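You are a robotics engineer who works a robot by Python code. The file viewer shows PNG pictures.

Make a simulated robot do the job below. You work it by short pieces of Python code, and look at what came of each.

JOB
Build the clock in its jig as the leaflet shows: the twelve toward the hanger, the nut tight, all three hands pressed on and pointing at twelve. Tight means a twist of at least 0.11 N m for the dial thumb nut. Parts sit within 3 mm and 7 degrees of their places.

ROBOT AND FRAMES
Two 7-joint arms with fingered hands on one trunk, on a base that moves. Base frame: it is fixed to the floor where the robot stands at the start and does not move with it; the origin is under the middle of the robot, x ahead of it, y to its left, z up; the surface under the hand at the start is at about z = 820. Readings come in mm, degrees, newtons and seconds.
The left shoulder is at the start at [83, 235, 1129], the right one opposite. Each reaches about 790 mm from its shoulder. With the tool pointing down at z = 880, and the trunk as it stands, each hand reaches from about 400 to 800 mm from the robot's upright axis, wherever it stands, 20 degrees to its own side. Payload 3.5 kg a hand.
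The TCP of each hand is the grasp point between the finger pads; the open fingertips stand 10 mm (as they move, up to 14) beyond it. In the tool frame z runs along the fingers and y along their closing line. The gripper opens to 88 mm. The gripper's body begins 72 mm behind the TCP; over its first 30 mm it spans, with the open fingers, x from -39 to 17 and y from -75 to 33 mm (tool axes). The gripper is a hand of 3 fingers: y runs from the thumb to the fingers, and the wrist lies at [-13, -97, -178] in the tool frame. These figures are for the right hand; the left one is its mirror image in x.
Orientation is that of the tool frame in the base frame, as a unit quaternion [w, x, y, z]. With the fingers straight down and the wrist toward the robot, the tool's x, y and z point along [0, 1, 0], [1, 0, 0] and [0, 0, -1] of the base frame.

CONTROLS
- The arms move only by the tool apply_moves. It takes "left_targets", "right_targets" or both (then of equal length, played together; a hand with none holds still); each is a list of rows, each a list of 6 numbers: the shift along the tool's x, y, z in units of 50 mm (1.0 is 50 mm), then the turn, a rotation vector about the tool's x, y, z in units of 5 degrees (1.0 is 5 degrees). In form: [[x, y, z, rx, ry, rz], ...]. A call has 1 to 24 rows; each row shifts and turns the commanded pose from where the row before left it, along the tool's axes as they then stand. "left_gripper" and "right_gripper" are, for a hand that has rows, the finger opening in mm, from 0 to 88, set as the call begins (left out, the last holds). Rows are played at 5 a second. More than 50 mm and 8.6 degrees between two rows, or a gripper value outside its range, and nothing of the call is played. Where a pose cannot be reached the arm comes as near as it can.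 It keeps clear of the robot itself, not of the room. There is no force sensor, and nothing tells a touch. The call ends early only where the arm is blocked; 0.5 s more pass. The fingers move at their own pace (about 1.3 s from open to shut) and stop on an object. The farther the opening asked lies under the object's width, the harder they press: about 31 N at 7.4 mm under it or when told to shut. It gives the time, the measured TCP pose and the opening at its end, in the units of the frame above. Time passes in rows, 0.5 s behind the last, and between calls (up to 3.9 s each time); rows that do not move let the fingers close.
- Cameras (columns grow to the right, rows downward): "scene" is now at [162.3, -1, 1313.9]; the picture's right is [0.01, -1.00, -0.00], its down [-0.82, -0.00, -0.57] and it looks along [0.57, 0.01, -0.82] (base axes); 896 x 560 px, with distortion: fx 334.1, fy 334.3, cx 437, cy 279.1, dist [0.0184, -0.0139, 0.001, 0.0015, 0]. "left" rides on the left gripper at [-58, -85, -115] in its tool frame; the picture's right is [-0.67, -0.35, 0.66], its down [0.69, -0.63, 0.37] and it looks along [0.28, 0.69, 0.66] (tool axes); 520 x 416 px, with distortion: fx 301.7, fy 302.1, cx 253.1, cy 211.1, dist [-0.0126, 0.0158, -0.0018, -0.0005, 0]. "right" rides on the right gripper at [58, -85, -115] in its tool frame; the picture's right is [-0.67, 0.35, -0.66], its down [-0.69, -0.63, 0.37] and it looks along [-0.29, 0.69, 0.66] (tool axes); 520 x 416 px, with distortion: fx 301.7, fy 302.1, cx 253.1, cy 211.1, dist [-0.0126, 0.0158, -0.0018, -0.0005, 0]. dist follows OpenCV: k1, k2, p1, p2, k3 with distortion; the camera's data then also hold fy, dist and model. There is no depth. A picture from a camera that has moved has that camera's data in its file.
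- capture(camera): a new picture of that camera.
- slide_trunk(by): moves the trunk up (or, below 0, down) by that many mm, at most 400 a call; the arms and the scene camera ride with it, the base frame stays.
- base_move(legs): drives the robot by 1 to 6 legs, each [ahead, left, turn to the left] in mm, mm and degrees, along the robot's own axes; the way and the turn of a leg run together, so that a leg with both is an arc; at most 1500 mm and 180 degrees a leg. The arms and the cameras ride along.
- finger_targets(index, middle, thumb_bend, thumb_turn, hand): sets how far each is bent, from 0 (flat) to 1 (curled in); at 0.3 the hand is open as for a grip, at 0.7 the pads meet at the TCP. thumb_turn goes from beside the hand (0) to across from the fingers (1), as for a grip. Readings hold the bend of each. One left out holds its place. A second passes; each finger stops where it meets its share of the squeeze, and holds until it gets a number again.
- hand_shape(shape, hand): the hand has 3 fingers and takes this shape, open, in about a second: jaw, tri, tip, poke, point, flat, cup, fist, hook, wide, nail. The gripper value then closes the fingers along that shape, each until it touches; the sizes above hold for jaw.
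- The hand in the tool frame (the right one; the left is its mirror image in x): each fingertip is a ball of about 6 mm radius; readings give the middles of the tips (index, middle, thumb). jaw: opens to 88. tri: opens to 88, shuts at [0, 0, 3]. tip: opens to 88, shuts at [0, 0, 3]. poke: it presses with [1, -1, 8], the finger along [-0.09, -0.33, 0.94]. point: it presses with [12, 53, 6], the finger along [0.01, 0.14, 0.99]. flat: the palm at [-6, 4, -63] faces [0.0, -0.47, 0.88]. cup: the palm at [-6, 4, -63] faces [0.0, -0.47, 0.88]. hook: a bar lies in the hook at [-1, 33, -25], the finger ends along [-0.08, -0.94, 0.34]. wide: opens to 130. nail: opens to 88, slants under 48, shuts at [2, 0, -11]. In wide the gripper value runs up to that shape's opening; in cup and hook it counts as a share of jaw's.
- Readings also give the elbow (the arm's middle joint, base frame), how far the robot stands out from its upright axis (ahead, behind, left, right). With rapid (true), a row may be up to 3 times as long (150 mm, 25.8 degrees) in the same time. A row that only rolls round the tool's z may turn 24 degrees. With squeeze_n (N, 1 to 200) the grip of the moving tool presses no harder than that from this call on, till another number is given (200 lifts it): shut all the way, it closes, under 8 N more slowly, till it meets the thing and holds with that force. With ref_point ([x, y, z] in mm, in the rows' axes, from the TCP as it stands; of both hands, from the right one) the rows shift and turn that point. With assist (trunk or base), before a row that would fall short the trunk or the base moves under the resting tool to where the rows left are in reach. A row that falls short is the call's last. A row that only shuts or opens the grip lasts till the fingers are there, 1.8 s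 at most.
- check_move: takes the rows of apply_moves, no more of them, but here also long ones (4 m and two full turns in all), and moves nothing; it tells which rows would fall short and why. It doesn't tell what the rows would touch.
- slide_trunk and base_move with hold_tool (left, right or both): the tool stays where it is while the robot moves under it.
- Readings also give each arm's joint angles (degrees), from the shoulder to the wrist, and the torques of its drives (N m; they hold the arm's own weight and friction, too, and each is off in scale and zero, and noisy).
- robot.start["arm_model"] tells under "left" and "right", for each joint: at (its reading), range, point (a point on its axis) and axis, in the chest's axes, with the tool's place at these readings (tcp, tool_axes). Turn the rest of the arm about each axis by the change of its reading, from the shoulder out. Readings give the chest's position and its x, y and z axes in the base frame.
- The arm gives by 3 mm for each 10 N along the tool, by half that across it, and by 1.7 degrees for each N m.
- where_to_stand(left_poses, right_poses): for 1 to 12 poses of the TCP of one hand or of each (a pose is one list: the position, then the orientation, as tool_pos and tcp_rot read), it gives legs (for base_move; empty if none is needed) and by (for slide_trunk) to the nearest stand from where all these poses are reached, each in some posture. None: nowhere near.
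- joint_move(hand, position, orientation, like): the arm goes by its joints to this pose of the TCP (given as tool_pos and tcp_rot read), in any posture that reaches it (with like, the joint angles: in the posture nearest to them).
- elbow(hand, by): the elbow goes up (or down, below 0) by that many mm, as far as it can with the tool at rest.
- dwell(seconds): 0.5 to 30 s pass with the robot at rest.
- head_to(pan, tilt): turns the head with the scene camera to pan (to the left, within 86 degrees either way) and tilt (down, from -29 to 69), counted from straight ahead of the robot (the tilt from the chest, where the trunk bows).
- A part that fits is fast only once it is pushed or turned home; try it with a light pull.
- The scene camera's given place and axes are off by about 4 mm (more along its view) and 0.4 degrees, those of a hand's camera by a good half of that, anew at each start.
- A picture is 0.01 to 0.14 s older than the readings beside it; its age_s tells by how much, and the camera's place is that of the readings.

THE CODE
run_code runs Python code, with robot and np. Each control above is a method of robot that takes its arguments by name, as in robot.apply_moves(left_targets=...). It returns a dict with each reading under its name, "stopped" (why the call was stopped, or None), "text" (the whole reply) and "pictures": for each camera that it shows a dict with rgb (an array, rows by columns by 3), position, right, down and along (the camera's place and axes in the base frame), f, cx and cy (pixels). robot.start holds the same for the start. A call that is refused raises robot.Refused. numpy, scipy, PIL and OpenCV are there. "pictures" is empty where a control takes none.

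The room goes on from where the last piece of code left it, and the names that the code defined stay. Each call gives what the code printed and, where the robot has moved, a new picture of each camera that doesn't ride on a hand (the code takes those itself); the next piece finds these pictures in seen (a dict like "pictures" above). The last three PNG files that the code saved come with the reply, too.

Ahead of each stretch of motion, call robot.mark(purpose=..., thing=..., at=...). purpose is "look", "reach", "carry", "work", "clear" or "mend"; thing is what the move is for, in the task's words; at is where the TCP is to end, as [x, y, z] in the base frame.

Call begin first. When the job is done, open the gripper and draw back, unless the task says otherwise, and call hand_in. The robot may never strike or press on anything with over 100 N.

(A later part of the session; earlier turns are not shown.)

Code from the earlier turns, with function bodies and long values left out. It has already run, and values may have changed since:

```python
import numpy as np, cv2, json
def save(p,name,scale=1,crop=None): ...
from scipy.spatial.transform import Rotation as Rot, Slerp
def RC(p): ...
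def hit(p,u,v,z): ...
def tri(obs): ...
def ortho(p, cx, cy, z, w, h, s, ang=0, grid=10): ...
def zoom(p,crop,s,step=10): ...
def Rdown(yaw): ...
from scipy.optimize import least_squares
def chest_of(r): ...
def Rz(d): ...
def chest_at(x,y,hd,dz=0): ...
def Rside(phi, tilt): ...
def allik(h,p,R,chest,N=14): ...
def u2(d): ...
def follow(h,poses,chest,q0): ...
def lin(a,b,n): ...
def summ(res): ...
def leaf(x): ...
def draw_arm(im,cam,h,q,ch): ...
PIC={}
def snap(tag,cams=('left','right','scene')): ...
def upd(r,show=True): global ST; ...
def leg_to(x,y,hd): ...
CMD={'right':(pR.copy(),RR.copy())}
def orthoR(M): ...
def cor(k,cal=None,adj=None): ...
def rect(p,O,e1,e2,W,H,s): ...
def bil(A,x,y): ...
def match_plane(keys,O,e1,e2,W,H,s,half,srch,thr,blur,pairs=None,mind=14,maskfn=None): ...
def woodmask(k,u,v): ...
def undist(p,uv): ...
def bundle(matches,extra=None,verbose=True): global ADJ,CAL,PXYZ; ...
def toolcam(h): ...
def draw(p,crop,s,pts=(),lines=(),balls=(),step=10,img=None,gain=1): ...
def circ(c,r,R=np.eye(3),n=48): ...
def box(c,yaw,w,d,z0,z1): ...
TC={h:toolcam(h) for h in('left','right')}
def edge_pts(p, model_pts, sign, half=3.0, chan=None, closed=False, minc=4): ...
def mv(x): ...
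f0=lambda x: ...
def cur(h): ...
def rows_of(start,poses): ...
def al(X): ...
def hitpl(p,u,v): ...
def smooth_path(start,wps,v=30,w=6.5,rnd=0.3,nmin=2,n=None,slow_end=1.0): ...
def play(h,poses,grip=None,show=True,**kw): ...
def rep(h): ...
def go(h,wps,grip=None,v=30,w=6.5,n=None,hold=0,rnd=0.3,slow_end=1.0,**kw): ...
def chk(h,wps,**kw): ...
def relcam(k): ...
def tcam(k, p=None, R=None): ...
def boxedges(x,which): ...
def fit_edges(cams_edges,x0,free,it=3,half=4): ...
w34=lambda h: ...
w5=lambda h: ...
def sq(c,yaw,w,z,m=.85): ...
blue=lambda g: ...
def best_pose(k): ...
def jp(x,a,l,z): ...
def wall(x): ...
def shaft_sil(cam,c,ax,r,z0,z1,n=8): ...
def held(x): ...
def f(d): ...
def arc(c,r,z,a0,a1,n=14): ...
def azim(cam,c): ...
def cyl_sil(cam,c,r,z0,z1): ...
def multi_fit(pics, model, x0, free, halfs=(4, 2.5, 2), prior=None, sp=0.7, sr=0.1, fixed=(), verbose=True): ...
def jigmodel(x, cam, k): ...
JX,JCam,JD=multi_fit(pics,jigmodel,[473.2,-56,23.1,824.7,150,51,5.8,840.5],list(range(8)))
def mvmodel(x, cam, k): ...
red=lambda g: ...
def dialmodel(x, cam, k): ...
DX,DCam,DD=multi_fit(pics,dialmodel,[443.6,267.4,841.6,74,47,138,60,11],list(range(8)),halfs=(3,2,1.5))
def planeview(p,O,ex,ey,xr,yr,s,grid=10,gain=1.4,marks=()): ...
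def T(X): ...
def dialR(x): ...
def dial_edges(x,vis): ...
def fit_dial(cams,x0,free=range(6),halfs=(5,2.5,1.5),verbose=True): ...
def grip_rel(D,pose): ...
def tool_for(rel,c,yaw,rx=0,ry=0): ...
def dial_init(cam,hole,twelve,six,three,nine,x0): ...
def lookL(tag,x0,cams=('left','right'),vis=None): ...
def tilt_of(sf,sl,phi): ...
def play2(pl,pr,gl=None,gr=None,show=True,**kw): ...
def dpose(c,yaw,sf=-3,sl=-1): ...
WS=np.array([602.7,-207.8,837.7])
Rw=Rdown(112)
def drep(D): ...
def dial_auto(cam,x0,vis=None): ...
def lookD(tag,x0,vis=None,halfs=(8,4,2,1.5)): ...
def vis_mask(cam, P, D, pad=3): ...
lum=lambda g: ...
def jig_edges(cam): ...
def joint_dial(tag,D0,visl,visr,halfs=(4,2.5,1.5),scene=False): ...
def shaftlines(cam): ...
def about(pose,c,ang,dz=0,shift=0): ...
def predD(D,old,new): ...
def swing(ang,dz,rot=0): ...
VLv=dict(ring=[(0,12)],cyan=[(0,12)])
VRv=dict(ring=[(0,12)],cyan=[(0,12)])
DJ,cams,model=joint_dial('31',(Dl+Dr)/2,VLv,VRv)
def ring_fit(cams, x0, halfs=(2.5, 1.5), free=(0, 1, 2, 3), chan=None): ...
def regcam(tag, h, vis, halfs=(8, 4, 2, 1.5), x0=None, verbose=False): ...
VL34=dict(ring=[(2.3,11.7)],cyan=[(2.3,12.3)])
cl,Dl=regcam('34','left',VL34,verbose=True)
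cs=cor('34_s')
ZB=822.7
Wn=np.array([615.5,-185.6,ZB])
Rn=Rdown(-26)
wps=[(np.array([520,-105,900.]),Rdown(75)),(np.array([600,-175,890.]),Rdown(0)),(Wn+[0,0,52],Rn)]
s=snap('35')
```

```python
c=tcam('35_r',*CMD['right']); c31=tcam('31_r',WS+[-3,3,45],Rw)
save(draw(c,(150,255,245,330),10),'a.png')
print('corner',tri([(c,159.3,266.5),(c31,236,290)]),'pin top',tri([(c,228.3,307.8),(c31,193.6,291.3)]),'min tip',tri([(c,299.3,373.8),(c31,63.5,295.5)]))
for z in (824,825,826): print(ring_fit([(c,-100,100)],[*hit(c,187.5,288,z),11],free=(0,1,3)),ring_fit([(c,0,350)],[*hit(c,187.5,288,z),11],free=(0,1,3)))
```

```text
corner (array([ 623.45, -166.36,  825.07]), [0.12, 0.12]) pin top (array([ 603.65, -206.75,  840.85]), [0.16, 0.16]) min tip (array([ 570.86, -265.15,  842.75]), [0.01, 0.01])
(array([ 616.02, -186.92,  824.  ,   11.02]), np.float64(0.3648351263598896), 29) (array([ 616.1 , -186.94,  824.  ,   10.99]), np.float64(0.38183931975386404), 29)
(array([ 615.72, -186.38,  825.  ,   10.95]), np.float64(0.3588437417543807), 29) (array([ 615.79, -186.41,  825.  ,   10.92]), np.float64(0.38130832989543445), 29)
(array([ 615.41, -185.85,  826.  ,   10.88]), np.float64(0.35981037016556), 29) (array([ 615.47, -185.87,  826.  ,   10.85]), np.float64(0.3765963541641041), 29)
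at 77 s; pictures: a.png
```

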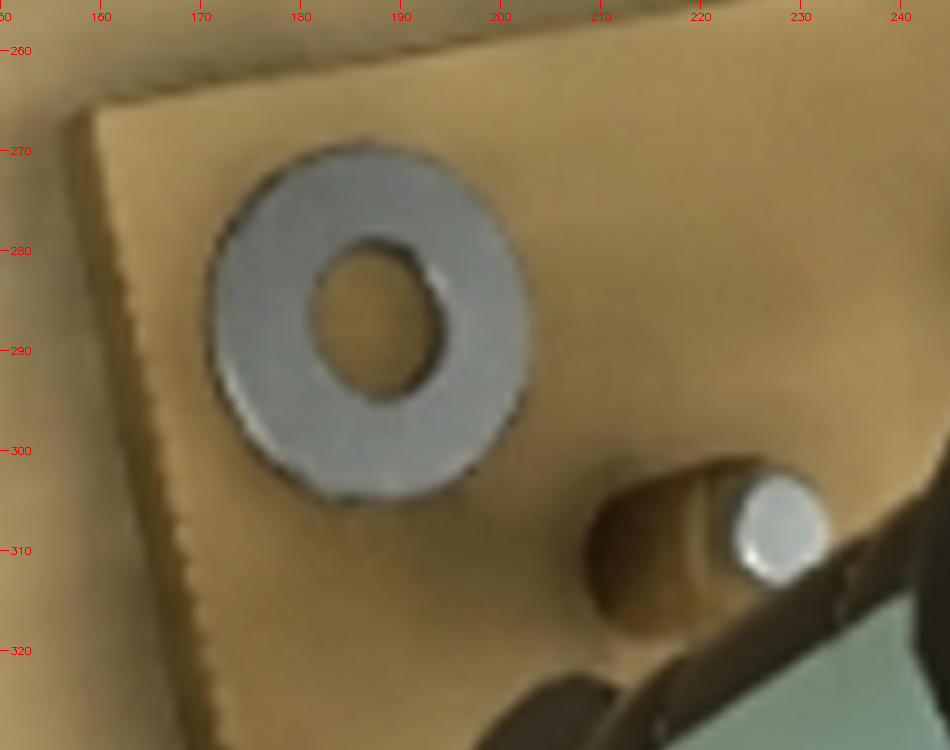

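```python
def fproj(o,R,cam,X):
    c=(X-o)@R; x=c[:,0]/c[:,2]; y=c[:,1]/c[:,2]; k1,k2,p1,p2,_=cam['dist']; r2=x*x+y*y; d=1+k1*r2+k2*r2*r2
    return np.c_[(x*d+2*p1*x*y+p2*(r2+2*x*x))*cam['f']+cam['cx'],(y*d+p1*(r2+2*y*y)+2*p2*x*y)*cam['fy']+cam['cy']]
OB={}  # key -> list of (kind,local points,pixels,normals)
def add_dial(k,which,D0,vis):
    c=tcam(k,*best_pose(k)); D=fit_dial([(c,vis)],D0,halfs=(6,3,1.5),verbose=False); R=dialR(D)
    Es=dial_edges(D,vis); kinds=['ring']*len(vis['ring'])+['cyan']*len(vis['cyan'])+(['red'] if vis.get('red',True) else [])
    for E,kd in zip(Es,kinds):
        e=edge_pts(c,E,0,1.5,chan=lum,minc=8)
        if len(e)>3: OB.setdefault(k,[]).append((which,kd,(E[[o[0] for o in e]]-D[:3])@R,np.array([o[1] for o in e]),np.array([o[2] for o in e])))
    return D
d0=[DX[0],DX[1],DX[2],0,0,DX[5]]
for k,vis in {'1_l':dict(ring=[(1.7,9)],cyan=[(1.6,9.2)],red=False),'8_l':dict(ring=[(10.6,16.3)],cyan=[(11.2,16)]),'14_l':dict(ring=[(9.6,19.3)],cyan=[(9.8,20)]),'17_l':dict(ring=[(9.8,15.6),(6.2,8.2)],cyan=[(0,12)]),'18_l':dict(ring=[(9.8,15.4),(6.4,7.9)],cyan=[(9.3,20.3)]),'9_r':dict(ring=[(7.9,14)],cyan=[(7.8,14.3)])}.items(): print(k,add_dial(k,0,d0,vis))
d1=np.r_[DJ[:3],0,0,DJ[5]]
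for k,vis in {'30_l':dict(ring=[(9.9,19)],cyan=[(10,19)]),'31_l':VLv,'34_l':VL34,'31_r':VRv,'30_r':dict(ring=[(9.8,19.5)],cyan=[(0,12)]),'34_r':dict(ring=[(11.8,13.8),(3.4,9.2)],cyan=[(11.7,21.3)])}.items(): print(k,add_dial(k,1,d1,vis))
PTB={'corner':[('35_r',159.3,266.5),('31_r',236,290),('34_l',382.3,343.5)],'pin':[('35_r',228.3,307.8),('31_r',193.6,291.3),('34_l',352.6,372)],'mintip':[('35_r',299.3,373.8),('31_r',63.5,295.5),('31_l',297.7,397.3)],'nut':[('31_r',83.2,211.3),('31_l',292.4,369.6)],'corner2':[('31_r',81.5,156.7),('31_l',279.5,346.3)],'wash':[('35_r',187.3,287.3),('34_l',366.5,352.5)]}
# fingertip silhouettes in the tool frame
BALL=[]
def add_ball(k,X,a0,a1):
    h=PIC[k]['cam']; c=tcam(k); X=np.array(X,float); d=X-c['position']; d/=np.linalg.norm(d); a=c['right']-d*(c['right']@d); a/=np.linalg.norm(a); b=np.cross(d,a); t=np.radians(np.linspace(a0,a1,16)); U=np.cos(t)[:,None]*a+np.sin(t)[:,None]*b
    e=edge_pts(c,X+5.7*U,0,2.5); 
    if len(e)>5: BALL.append((h,X,U[[o[0] for o in e]],np.array([o[1] for o in e]),np.array([o[2] for o in e]))); print(k,len(e),end=' ')
for k in('0_r','2_r'): add_ball(k,[5,49,2.3],75,215); add_ball(k,[-9.3,50,3],60,200)
for k in('0_l','1_l','2_l'): add_ball(k,[-5,49,2.3],-35,105); add_ball(k,[9.3,50,3],-20,120)
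add_ball('31_r',[5,26.3,3.7],60,215); add_ball('31_r',[-9.1,26.5,3.6],40,190); add_ball('14_l',[-5.1,15.2,3.2],-40,130); add_ball('14_l',[8.9,14.8,3],-10,150); add_ball('16_l',[-4.9,22,3.9],-40,130)
keys=sorted(set(OB)|{o[0] for v in PTB.values() for o in v}); BP={k:best_pose(k) for k in keys}; names=list(PTB)
X0=np.array([tri([(tcam(k,*BP[k]),u,v) for k,u,v in PTB[n]])[0] for n in names])
def unpack(x): return {'left':x[0:6],'right':x[6:12]},x[12:16],x[16:20],x[20:24],x[24],dict(zip(keys,x[25:25+6*len(keys)].reshape(-1,6))),x[25+6*len(keys):].reshape(-1,3)
def f(x,split=False):
    he,A,B,rad,rb,dp,XX=unpack(x); T={}
    for h in he: R=RC(TC[h]); T[h]=(TC[h]['position']+R@he[h][:3],R@cv2.Rodrigues(np.radians(he[h][3:]))[0])
    P={}
    for k in keys:
        R=cv2.Rodrigues(np.radians(dp[k][3:]))[0]@BP[k][1]; t=T[PIC[k]['cam']]; P[k]=(BP[k][0]+dp[k][:3]+R@t[0],R@t[1])
    o1=[];o2=[];o3=[]
    for k,L_ in OB.items():
        for w,kd,Lp,px,nn in L_:
            D=(A,B)[w]; Q=Lp*(rad[0]/DX[3]) if kd=='ring' else Lp*(rad[1]/DX[4]) if kd=='cyan' else (Lp-[DX[6],0,0])*(rad[3]/DX[7])+[rad[2],0,0]
            r=((fproj(*P[k],PIC[k],D[:3]+Q@Rz(D[3]).T)-px)*nn).sum(1); o1.append(r/np.sqrt(np.sqrt(1+(r/.3)**2))/.35)
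    for n,X in zip(names,XX):
        for k,u,v in PTB[n]: o2.append((fproj(*P[k],PIC[k],X[None])[0]-[u,v])/.5)
    for h,X,U,px,nn in BALL: o3.append(((fproj(*T[h],TC[h],X+rb*U)-px)*nn).sum(1)/2.0)
    pri=[he[h]/[.8,.8,1.1,.08,.08,.08] for h in he]+[dp[k]/[.6,.6,.6,.07,.07,.07] for k in keys]
    return (o1,o2,o3,pri) if split else np.concatenate(o1+o2+o3+pri)
x0=np.r_[np.zeros(12),DX[:3],DX[5],DJ[:3],DJ[5],DX[3],DX[4],DX[6],DX[7],5.7,np.zeros(6*len(keys)),X0.ravel()]
sG=least_squares(f,x0,method='lm'); he,A,B,rad,rb,dp,XX=unpack(sG.x); sd=np.sqrt(np.diag(np.linalg.inv(sG.jac.T@sG.jac)))
print('\n',[round(float(np.sqrt(np.mean(np.concatenate(o)**2))),2) for o in f(sG.x,True)]); print(he,sd[:12]); print(A,B,rad,rb,sd[12:25]); print(dict(zip(names,XX)))
for k in keys: print(k,dp[k])
```

```text
1_l [444.18 267.45 840.78   0.26   0.   135.34]
8_l [444.93 268.29 840.74   0.1    0.02 138.15]
14_l [444.16 268.23 841.06   0.05   0.02 138.15]
17_l [443.04 268.34 840.74  -0.04   0.18 138.24]
18_l [444.23 268.81 840.92  -0.01   0.   138.05]
9_r [443.14 268.22 840.55  -0.07   0.02 137.99]
30_l [473.32 -57.88 847.64   0.09  -0.01  24.35]
31_l [474.03 -57.39 846.9    0.04   0.01  24.38]
34_l [473.98 -56.98 846.75   0.08   0.03  24.49]
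31_r [473.49 -55.58 846.2    0.04   0.13  24.37]
30_r [473.73 -55.63 846.04   0.05   0.16  24.41]
34_r [473.91 -56.35 846.26   0.04   0.15  24.49]
0_r 16 0_r 16 2_r 16 2_r 15 0_l 16 0_l 16 1_l 16 1_l 16 2_l 16 2_l 16 31_r 16 31_r 16 14_l 16 14_l 16 16_l 16 
 [0.35, 0.37, 0.28, 0.49]
{'left': array([-0.1 , -0.39, -0.85, -0.05, -0.02,  0.01]), 'right': array([ 0.14, -1.04, -1.33, -0.08,  0.04, -0.04])} [0.22 0.21 0.5  0.03 0.04 0.05 0.23 0.25 0.48 0.05 0.04 0.05]
[443.27 267.92 841.9  138.1 ] [473.32 -56.89 847.77  24.4 ] [73.5  46.62 60.46 11.34] 5.773104190792356 [0.35 0.32 0.41 0.08 0.27 0.31 0.34 0.07 0.11 0.07 0.1  0.03 0.15]
{'corner': array([ 621.94, -166.33,  824.68]), 'pin': array([ 601.97, -207.08,  840.13]), 'mintip': array([ 568.89, -265.99,  841.99]), 'nut': array([ 532.98, -236.71,  832.4 ]), 'corner2': array([ 498.83, -218.8 ,  824.43]), 'wash': array([ 612.84, -185.21,  826.88])}
14_l [-0.06  0.16  0.03 -0.03  0.03 -0.  ]
17_l [ 0.82 -0.16  0.14  0.04 -0.06 -0.04]
18_l [-0.27 -0.66  0.01  0.01  0.02  0.02]
1_l [-0.16  0.68 -0.22 -0.02  0.   -0.  ]
30_l [-0.34  0.04 -0.46 -0.02 -0.01  0.  ]
30_r [-0.13 -0.27  0.41 -0.02 -0.03  0.01]
31_l [ 0.26  0.19  0.16 -0.   -0.    0.04]
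31_r [ 0.04 -0.4   0.24 -0.01 -0.03 -0.01]
34_l [ 0.25 -0.1   0.34 -0.03 -0.   -0.02]
34_r [-0.01  0.18 -0.08 -0.01 -0.03 -0.01]
35_r [-0.07  0.37 -0.6   0.01 -0.    0.  ]
8_l [-0.73 -0.12 -0.   -0.01  0.01  0.  ]
9_r [ 0.4   0.1   0.04  0.02  0.   -0.03]
at 77 s; pictures: none, as the robot has not moved
```

```python
TC_old={h:dict(TC[h]) for h in TC}
for h in he:
    R=RC(TC[h]); TC[h]['position']=TC[h]['position']+R@he[h][:3]; TC[h]['right'],TC[h]['down'],TC[h]['along']=(R@cv2.Rodrigues(np.radians(he[h][3:]))[0]).T
DX[3],DX[4],DX[6],DX[7]=rad; DJ=np.r_[B[:3],0,0,B[3]]
GC={k:tcam(k,BP[k][0]+dp[k][:3],cv2.Rodrigues(np.radians(dp[k][3:]))[0]@BP[k][1]) for k in keys}
for nm,a,b in [('brass top',(442.7,265.4),(262.4,71.3)),('white top',(434.6,257.8),(257,77.5)),('bush top',(425.2,248.0),(251,83.3))]: print(nm,tri([(GC['31_l'],*a),(GC['31_r'],*b)]))
pics={k:best_pose(k) for k in('9_r','10_r','11_r','12_r')}
JX2,JCam,JD2=multi_fit(pics,jigmodel,JX+[0,-.5,0,1.3,0,0,0,1.3],list(range(8)))
c=tcam('35_r',*CMD['right']); print('cmd->true',GC['35_r']['position']-c['position'])
zb=824.6+.9
Wf=ring_fit([(c,0,350)],[*hit(c,187.5,288,zb+1.5),11],free=(0,1,3)); print(Wf)
save(draw(GC['34_r'],(170,260,230,315),15,step=5),'a.png')
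```

```text
brass top (array([472.86, -56.42, 871.61]), [0.31, 0.31])
white top (array([473.4 , -56.46, 863.86]), [0.27, 0.27])
bush top (array([472.78, -55.83, 854.72]), [0.12, 0.12])
x [472.9  -56.4   23.28 828.87 148.18  49.67   5.6  843.8 ] 
sd [0.43 1.6  0.06 2.35 2.24 0.75 0.09 2.13]
   9_r [0.3  0.5  0.3  0.11 0.03 0.05] 92 rms px 0.27
   10_r [ 0.17 -0.78 -0.12  0.07  0.01  0.  ] 93 rms px 0.28
   11_r [ 0.01  0.4  -0.07  0.07  0.01 -0.04] 93 rms px 0.29
   12_r [-0.48 -0.12 -0.12  0.1  -0.01 -0.01] 126 rms px 0.24
cmd->true [-2.06 -0.31 -0.75]
(array([ 615.57, -185.28,  827.  ,   10.89]), np.float64(0.37891529556517), 29)
at 77 s; pictures: a.png
```

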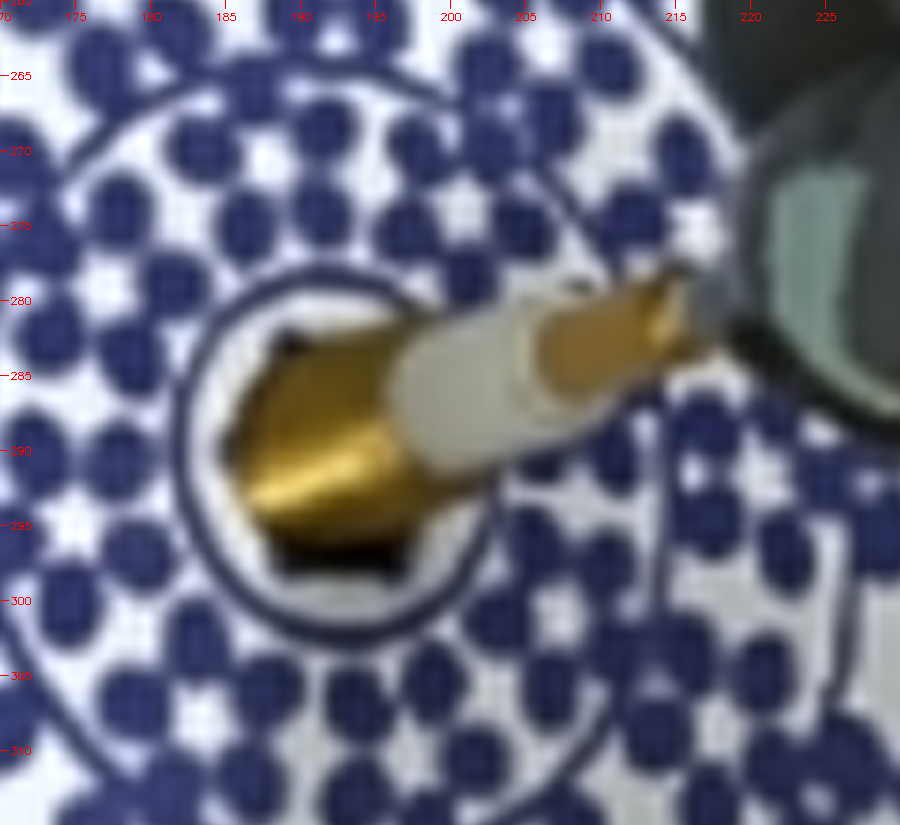

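```python
SH=np.array([472.9,-56.3]); ZD=DJ[2]; JYAW=23.27
Wc=np.array([615.6,-185.3,825.4]); pn=Wc-Rn@[1,0,0]+[0,0,14]
go('right',[(pn,Rn)],v=8,grip=32)
s=snap('36',('left','right')); p,R=CMD['right']; c=tcam('36_r',p,R); bl=[(p+R@t,5.8) for t in ST['right_fingertips']]
cl=dict(GC['34_l']); cl['rgb']=s['left']['rgb']
print([b[0] for b in bl])
save(np.hstack([draw(c,(180,200,300,320),6,balls=bl,lines=[arc(Wc,11,Wc[2]+1.5,0,360,50)],gain=1.3),draw(cl,(330,325,410,405),9)]),'a.png')
```

```text
t 79.1 right tcp [ 614.6 -186.6  839.2] err [-0.56 -0.4  -0.2 ] rot err [0.   0.   0.01] w 30.0 
   tips [[2.0, 18.5, -11.1], [-7.9, -3.5, -40.1], [1.0, -21.8, -12.1]] bend [0.7, 0.94, 0.46, 1.0] 
   q [59.6, 58.7, -51.0, 90.6, 68.1, -100.5, 115.4] tq [12.8, 7.79, 5.73, 1.62, -0.33, -0.09, 0.04] elbow [337.7, -374.7, 1037.3]
[array([ 632.67, -192.51,  850.5 ]), array([ 608.55, -191.76,  879.5 ]), array([ 596.01, -175.74,  851.5 ])]
at 79 s; pictures: scene, a.png
```

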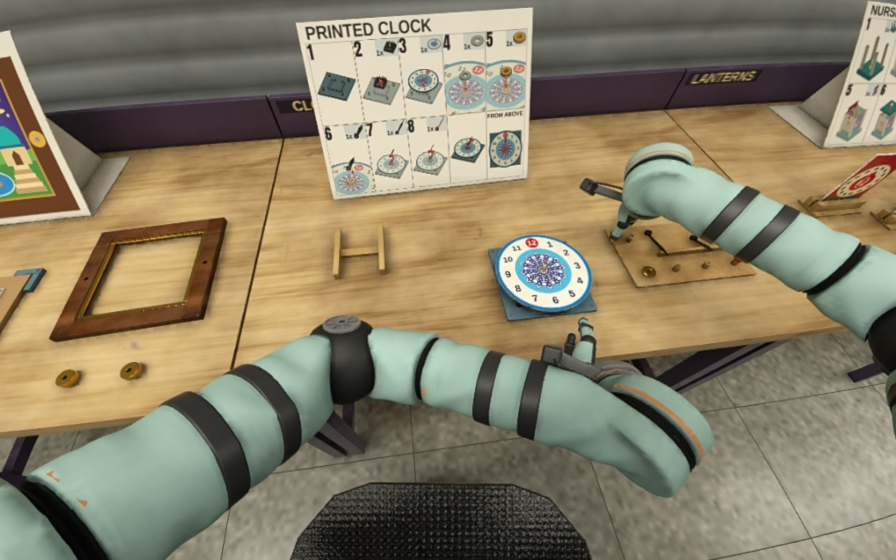

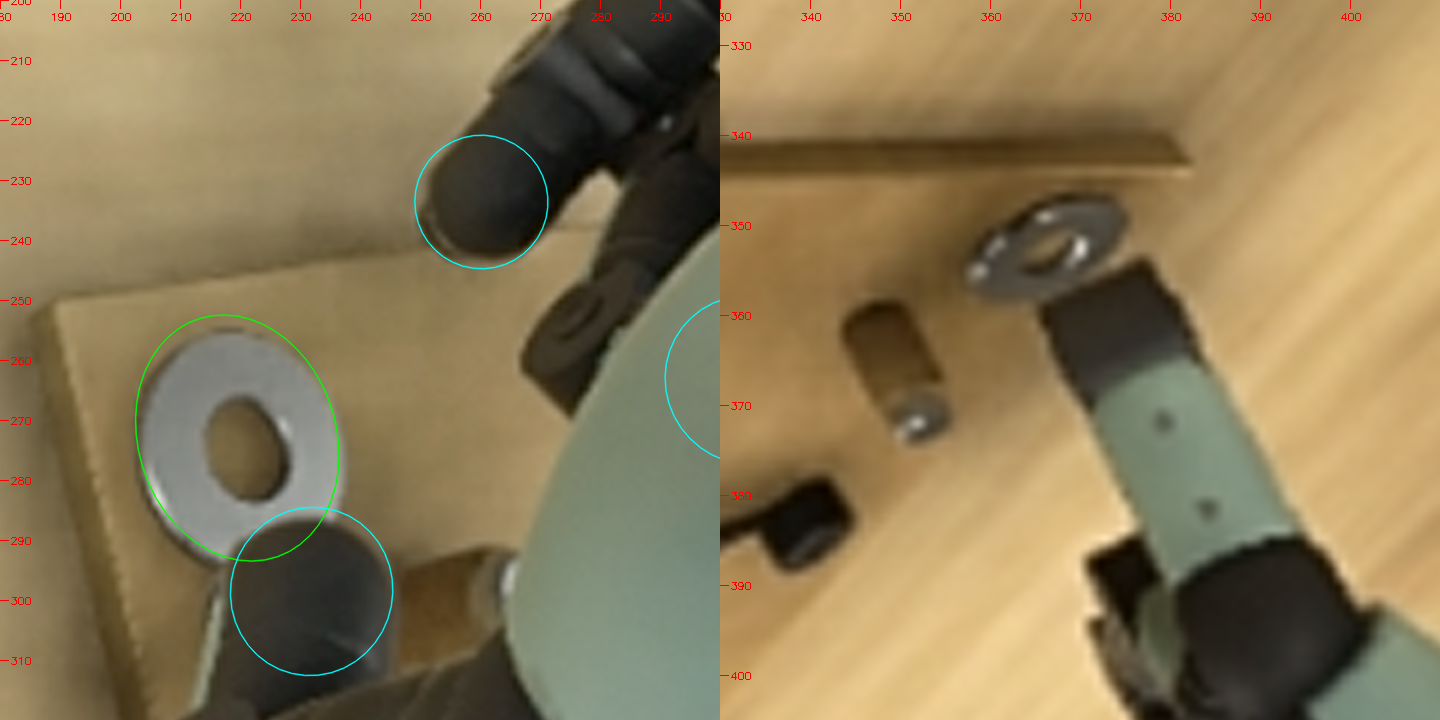

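```python
Wf=ring_fit([(c,-100,100)],[*hit(c,220.5,274.7,827),11],free=(0,1,3)); Wh=ring_fit([(c,0,350)],[*hit(c,220.5,274.7,827),4.6],free=(0,1,3)); print(Wf,Wh)
Wc=np.r_[hit(c,220.6,274.6,827)[:2],825.4]; print(Wc)
pn=Wc-Rn@[1.5,-1.6,0]; pn[2]=820.0
go('right',[(pn+[0,0,7],Rn),(pn,Rn)],v=4)
s=snap('37',('left','right')); p,R=CMD['right']; c=tcam('37_r',p,R); bl=[(p+R@t,5.8) for t in ST['right_fingertips']]
cl=dict(GC['34_l']); cl['rgb']=s['left']['rgb']; print(best_pose('37_r')[0]-p)
save(np.hstack([draw(c,(190,200,310,320),6,balls=bl,lines=[arc(Wc,11,Wc[2]+1.5,0,360,50)],gain=1.3),draw(cl,(330,325,410,405),9)]),'a.png')
```

```text
(array([ 614.49, -186.37,  827.  ,   10.5 ]), np.float64(0.16791630652720552), 24) (array([ 614.4 , -186.05,  827.  ,    4.75]), np.float64(0.3334340856572455), 30)
[ 614.46 -185.62  825.4 ]
t 81.2 right tcp [ 614.2 -190.1  821.1] err [-1.04 -2.43  1.1 ] rot err [-0.1  -0.06  0.01] w 32.2 
   tips [[0.9, 23.0, -10.9], [-7.9, -3.5, -40.1], [1.0, -21.8, -12.1]] bend [0.66, 0.93, 0.47, 1.0] 
   q [58.1, 57.7, -51.6, 89.2, 65.1, -97.7, 114.7] tq [10.85, 5.99, 4.15, 0.79, 0.15, 0.04, 0.01] elbow [330.6, -371.0, 1031.4]
[-0.9  -2.09  1.46]
at 81 s; pictures: scene, a.png
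```

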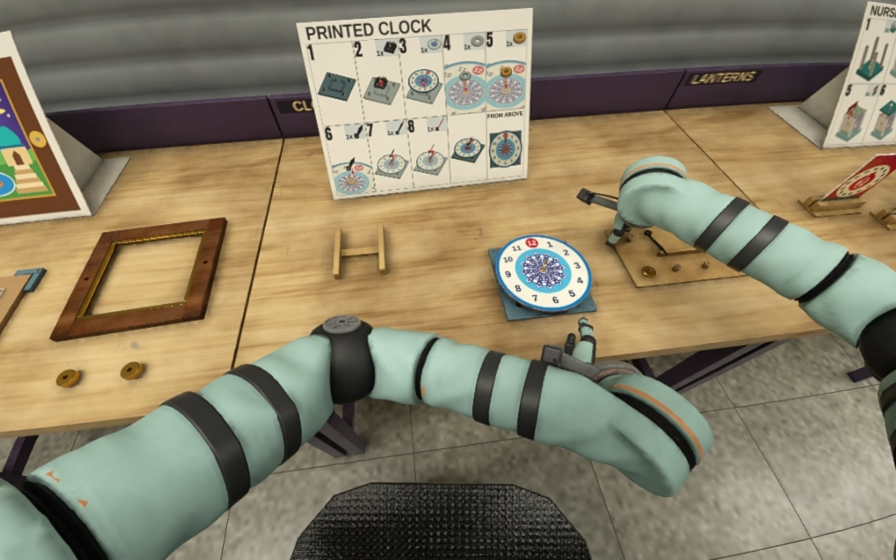

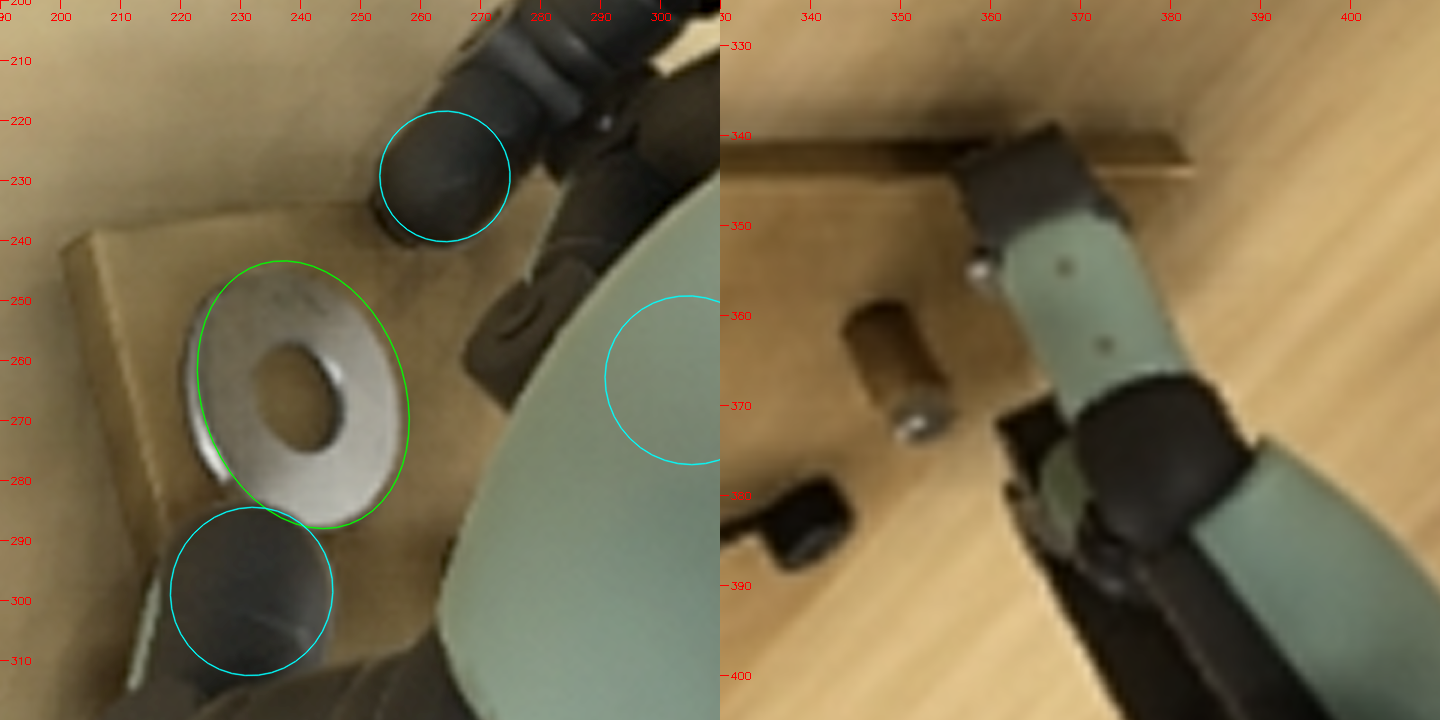

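```python
ct=tcam('37_r'); 
for z in(-6,-5.3,-4.5): print(hit(ct,239.7,266.2,z))
play('right',[CMD['right']],grip=0,squeeze_n=5)
s=snap('38',('left','right')); p,R=CMD['right']; c=tcam('38_r',p,R); bl=[(p+R@t,5.8) for t in ST['right_fingertips']]
save(np.hstack([draw(c,(190,200,310,320),6,balls=bl,gain=1.3),zoom(s['left'],(330,325,410,405),9)]),'a.png')
```

```text
[ 1.54 -2.02 -6.  ]
[ 1.19 -1.5  -5.3 ]
[ 0.79 -0.91 -4.5 ]
t 81.9 right tcp [ 614.6 -190.3  820.9] err [-0.64 -2.63  0.9 ] rot err [-0.1  -0.06  0.01] w 23.8 
   tips [[2.4, 15.9, -10.4], [-7.9, -3.5, -40.1], [1.6, -17.5, -12.4]] bend [0.71, 0.93, 0.5, 1.0] 
   q [58.1, 57.7, -51.6, 89.2, 65.1, -97.7, 114.7] tq [10.51, 5.85, 4.32, 1.24, 0.19, 0.01, -0.01] elbow [330.6, -371.0, 1031.4]
at 82 s; pictures: scene, a.png
```

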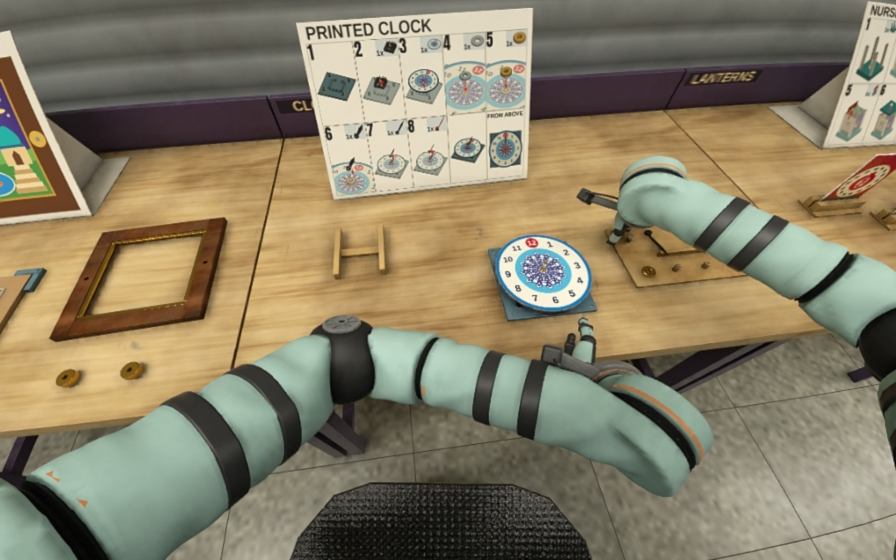

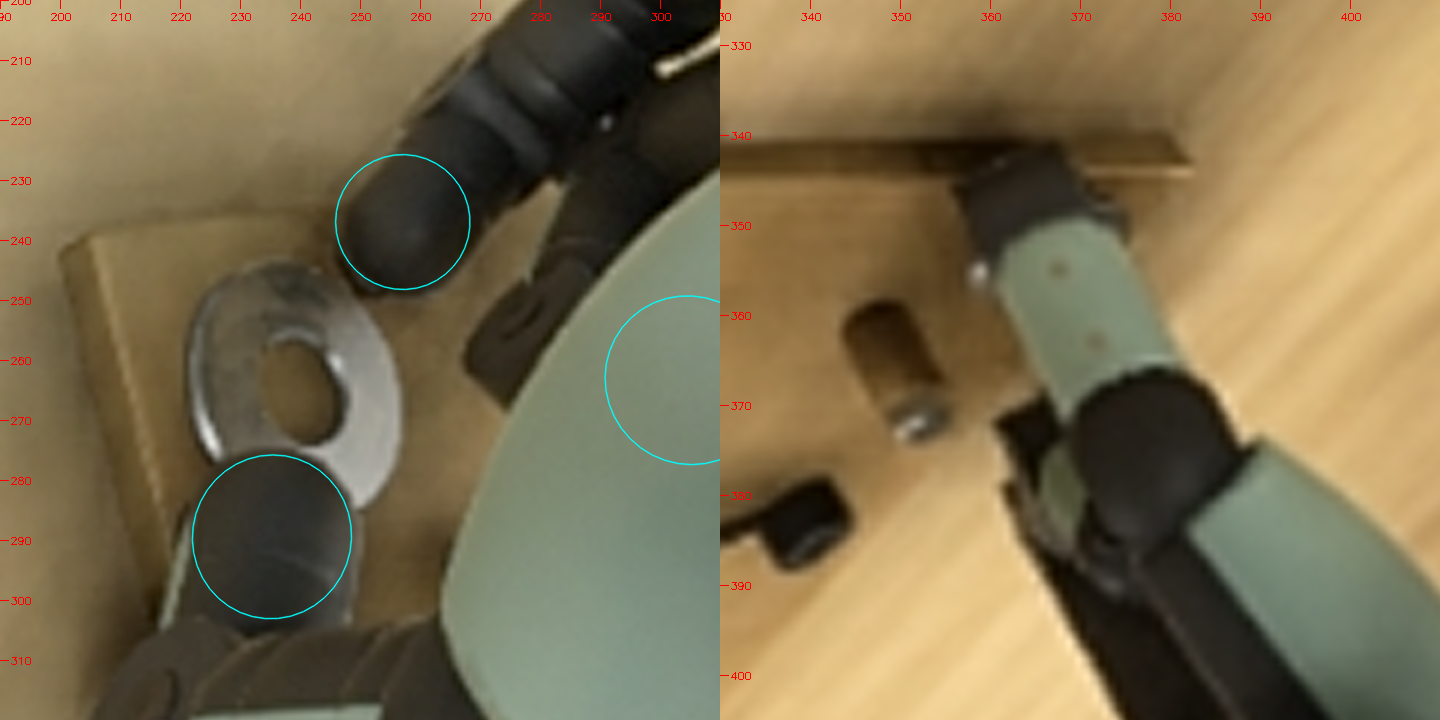

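```python
p,R=CMD['right']
play('right',[(p,R),(p,R),(p+[0,0,3],R),(p+[0,0,9],R),(p+[0,0,16],R)])
s=snap('39',('left','right')); p,R=CMD['right']; c=tcam('39_r',p,R); bl=[(p+R@t,5.8) for t in ST['right_fingertips']]
save(np.hstack([draw(c,(190,200,310,320),6,gain=1.3),zoom(s['left'],(330,325,410,405),9)]),'a.png')
```

```text
t 83.6 right tcp [ 614.6 -188.9  835.8] err [-0.64 -1.23 -0.2 ] rot err [0.   0.   0.01] w 14.3 
   tips [[2.5, 11.7, -9.7], [-8.3, -1.7, -48.0], [2.0, -16.3, -10.3]] bend [0.72, 1.0, 0.5, 1.0] 
   q [59.9, 59.4, -52.3, 90.8, 68.0, -99.3, 115.7] tq [13.43, 7.89, 6.02, 1.44, -0.25, -0.16, 0.12] elbow [335.0, -376.4, 1040.1]
at 84 s; pictures: scene, a.png
```

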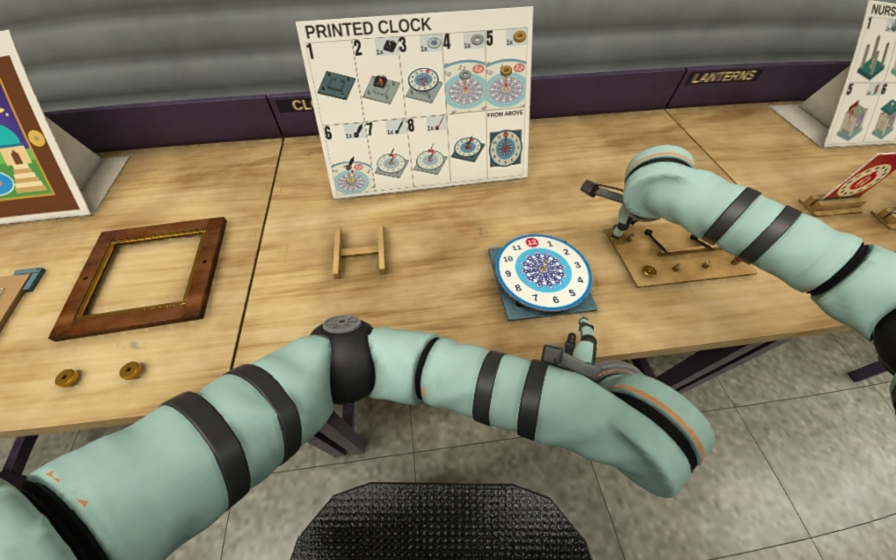

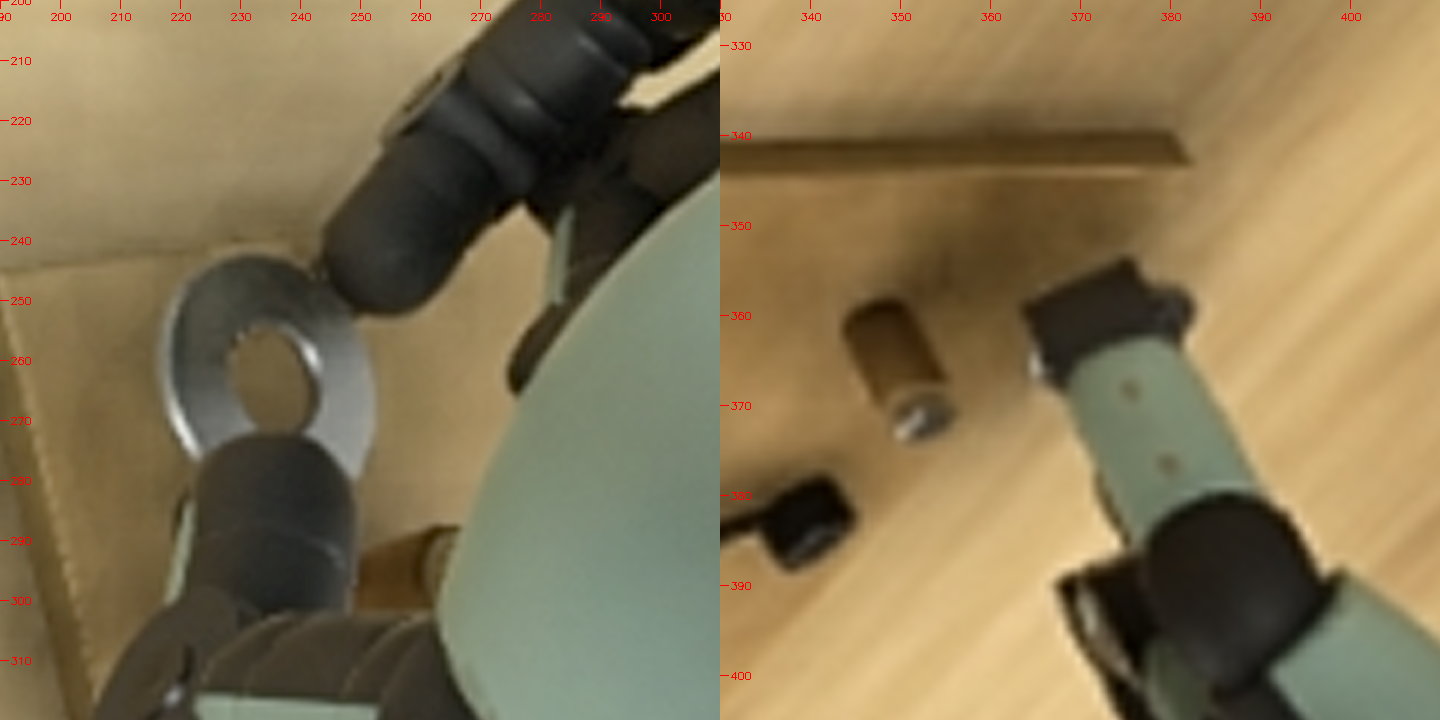

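```python
s=snap('39b',('right',))
a=PIC['39_r']['rgb'][235:285,210:260].astype(float); b=s['right']['rgb'][235:285,210:260].astype(float); print(np.abs(a-b).mean())
ct=tcam('39b_r')
for z in(-5.5,-4.5,-3.5): print(hit(ct,235.6,263.2,z))
if np.abs(a-b).mean()<5:
    Rj=Rdown(90); p,R=CMD['right']; ph=np.array([SH[0]+1.3,SH[1]+1,884])-Rj@[3,-1,0]
    robot.mark(purpose='carry',thing='washer',at=[float(ph[0]),float(ph[1]),846.])
    go('right',[(p+[-8,7,40],Rdown(-18)),(ph+[25,-24,10],Rdown(72)),(ph,Rj)],v=24,w=6.5)
    s=snap('40'); save(np.hstack([zoom(s['right'],(170,215,290,335),6),zoom(s['left'],(400,225,490,315),8)]),'a.png')
```

```text
1.1688
[ 4.01 -2.   -5.5 ]
[ 3.53 -1.26 -4.5 ]
[ 3.06 -0.52 -3.5 ]
t 88.6 right tcp [475.3 -55.5 882.4] err [-1.9 -1.2 -1.6] rot err [ 0.11 -0.23  0.23] w 14.0 
   tips [[1.3, 12.3, -10.5], [-8.3, -1.7, -48.0], [2.0, -16.3, -10.3]] bend [0.73, 1.0, 0.5, 1.0] 
   q [57.8, 61.9, -44.2, 102.2, 114.9, -74.1, -11.0] tq [12.2, 6.46, 5.88, 0.9, 0.23, 0.31, 0.06] elbow [325.3, -392.5, 1048.5]
at 89 s; pictures: scene, a.png
```

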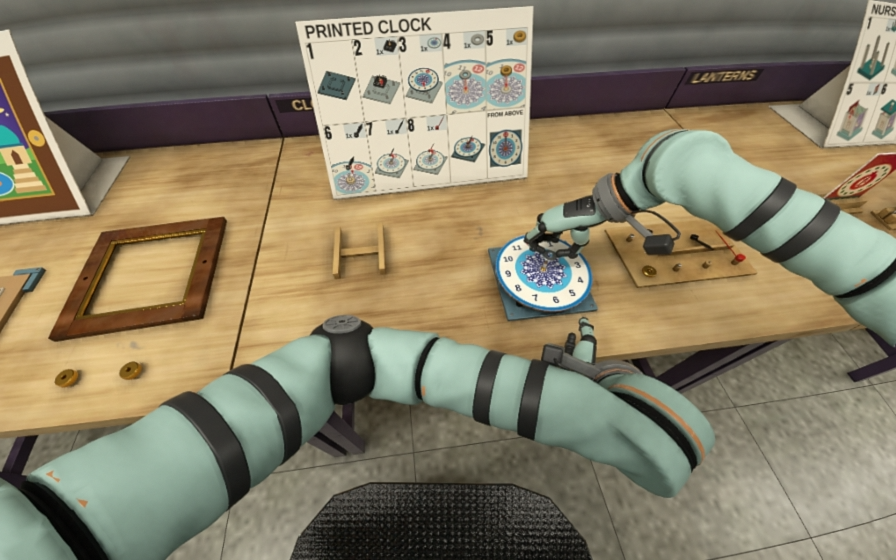

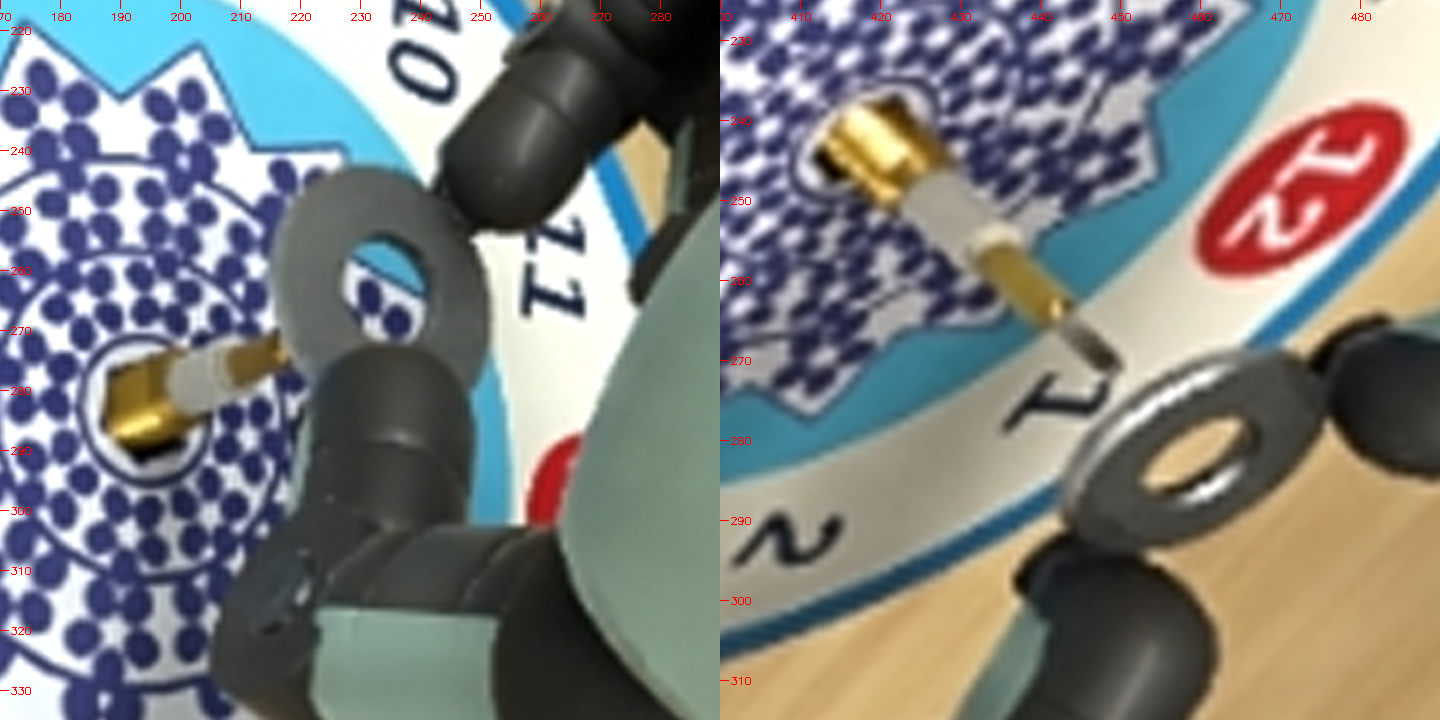

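```python
VALL=dict(ring=[(0,12)],cyan=[(0,12)])
def reg(tag,h,shift=None,verbose=False):
    k=tag+'_'+h[0]; p,R=best_pose(k); c=tcam(k,p,CMD[h][1] if False else R)
    D=fit_dial([(c,VALL)],np.r_[DJ[:3],0,0,DJ[5]],free=(0,1,2),halfs=(4,2.5),verbose=False)
    D=fit_dial([(c,VALL)],D,halfs=(1.8,1.3),verbose=verbose)
    # keep tilt partly from the pose reading, which is as good as the fit
    D2=D.copy(); D2[3:5]*=.5; D2=fit_dial([(c,VALL)],D2,free=(0,1,2,5),halfs=(1.3,),verbose=False)
    Q=Rz(np.clip(DJ[5]-D2[5],-.3,.3)*.5)@Rot.from_rotvec(np.radians([-D2[3],-D2[4],0])).as_matrix(); o=dict(c); o['position']=DJ[:3]+Q@(c['position']-D2[:3])
    for a in('right','down','along'): o[a]=Q@c[a]
    o['tool']=(DJ[:3]+Q@(p-D2[:3]),Q@R); o['D']=D; return o
cl=reg('40','left',verbose=True); cr=reg('40','right',verbose=True); print('cmd->true',cr['tool'][0]-CMD['right'][0])
Wp,e=tri([(cl,459.8,282.2),(cr,234.2,263.3)]); print(Wp,e)
def shaft_model(x,cam,tiers):
    out=[]
    for r_,z0,z1 in tiers: out+=shaft_sil(cam,np.array([x[0],x[1],0.]),np.array([0,0,1.]),r_,z0,z1)
    return out
TI=[(4,849.5,854),(3,856,862),(2,865.5,870.5),(1.05,873,877.5)]
xs,e,n=fit_edges([(cl,lambda x:shaft_model(x,cl,TI),0),(cr,lambda x:shaft_model(x,cr,TI[:3]),0)],SH,[0,1],half=1.5); print('shaft',xs,e,n)
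def tiltring(x,r_,a0=0,a1=360,dz=0,n=36):
    R=Rot.from_rotvec(np.radians([x[3],x[4],0])).as_matrix(); t=np.radians(np.linspace(a0,a1,n)); return np.array(x[:3])+np.c_[r_*np.cos(t),r_*np.sin(t),0*t+dz]@R.T
xw,e,n=fit_edges([(cl,lambda x:[tiltring(x,x[5],-55,55),tiltring(x,x[6],110,250)],0),(cr,lambda x:[tiltring(x,x[5],-20,70),tiltring(x,x[5],105,140),tiltring(x,x[6],150,215)],0)],[*Wp,0,0,10.9,4.7],[0,1,2,3,4],half=1.5); print('washer',xw,e,n)
save(np.hstack([draw(cr,(180,235,260,315),9,lines=shaft_model(xs,cr,TI)+[tiltring(xw,10.9),tiltring(xw,4.7)]),draw(cl,(405,228,485,308),9,lines=shaft_model(xs,cl,TI)+[tiltring(xw,10.9),tiltring(xw,4.7)])]),'a.png')
```

```text
dial [473.09 -57.07 847.59   0.04  -0.06  24.38] n 246 med 0.1
dial [473.72 -57.26 848.31   0.05   0.01  24.59] n 178 med 0.09
cmd->true [-2.06 -0.53 -1.  ]
[470.85 -56.84 887.89] [0.16, 0.16]
shaft [472.89 -56.2 ] 0.6012313828132883 112
washer [471.2  -57.01 888.13   0.16  -1.07  10.9    4.7 ] 0.3637695149112334 180
at 89 s; pictures: a.png
```

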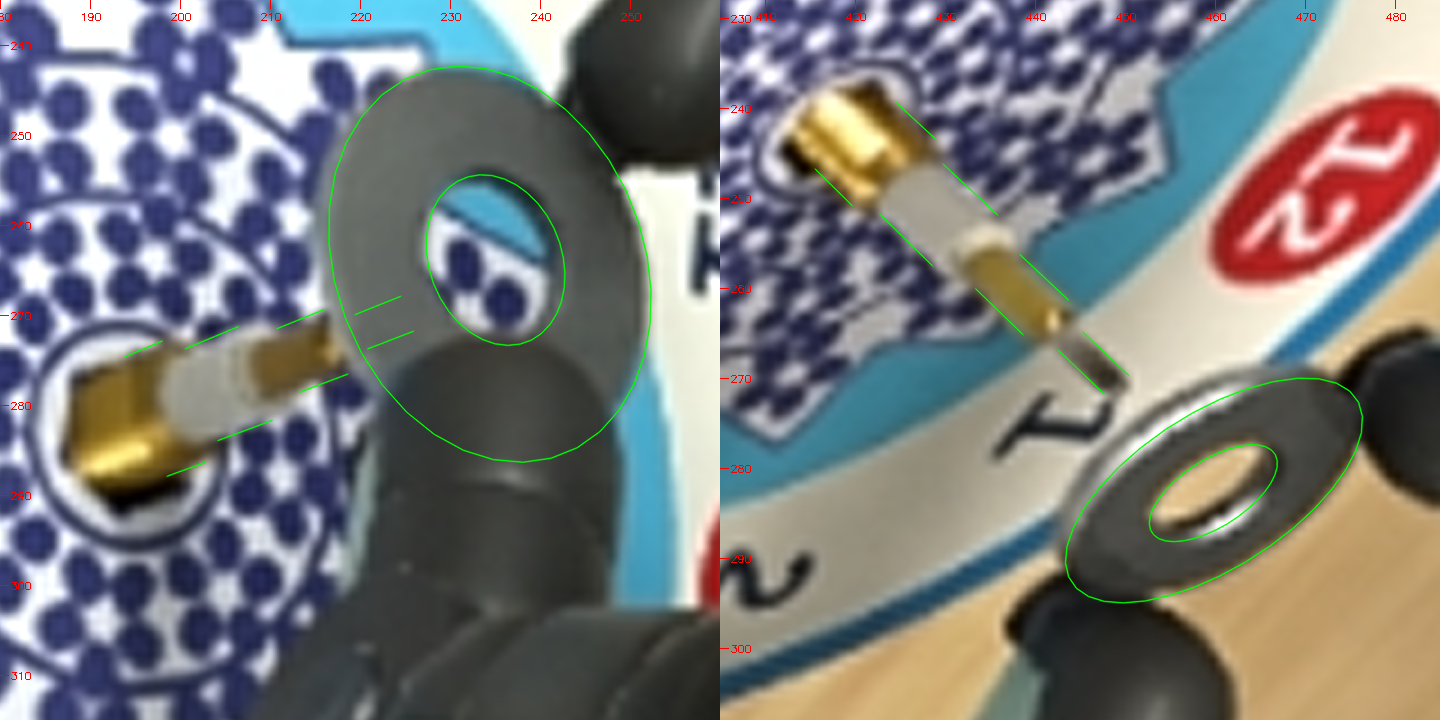

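```python
SH=np.array([472.9,-56.2]); p,R=CMD['right']; d=np.array([1.8,0.75,0])
go('right',[(p+d+[0,0,-5],R),(p+d+[0,0,-37.3],R)],v=5,slow_end=1.6)
s=snap('41'); save(np.hstack([zoom(s['right'],(190,215,290,315),7.2),zoom(s['left'],(385,205,475,295),8)]),'a.png')
cr=reg('41','right',verbose=True); print('tool',cr['tool'][0],'cmd->true',cr['tool'][0]-CMD['right'][0])
```

```text
t 90.9 right tcp [478.1 -53.9 845.6] err [-0.9  -0.35 -1.1 ] rot err [ 0.23 -0.11  0.11] w 13.9 
   tips [[1.3, 12.3, -10.5], [-8.3, -1.7, -48.0], [2.0, -16.3, -10.3]] bend [0.73, 1.0, 0.5, 1.0] 
   q [54.5, 59.1, -45.0, 99.5, 111.1, -71.3, -14.8] tq [11.83, 6.71, 5.88, 1.82, 0.14, 0.39, 0.06] elbow [320.5, -385.9, 1022.3]
dial [474.04 -56.17 847.64   0.09   0.01  21.28] n 143 med 0.09
tool [477.39 -53.85 846.25] cmd->true [-1.61 -0.3  -0.45]
at 91 s; pictures: scene, a.png
```

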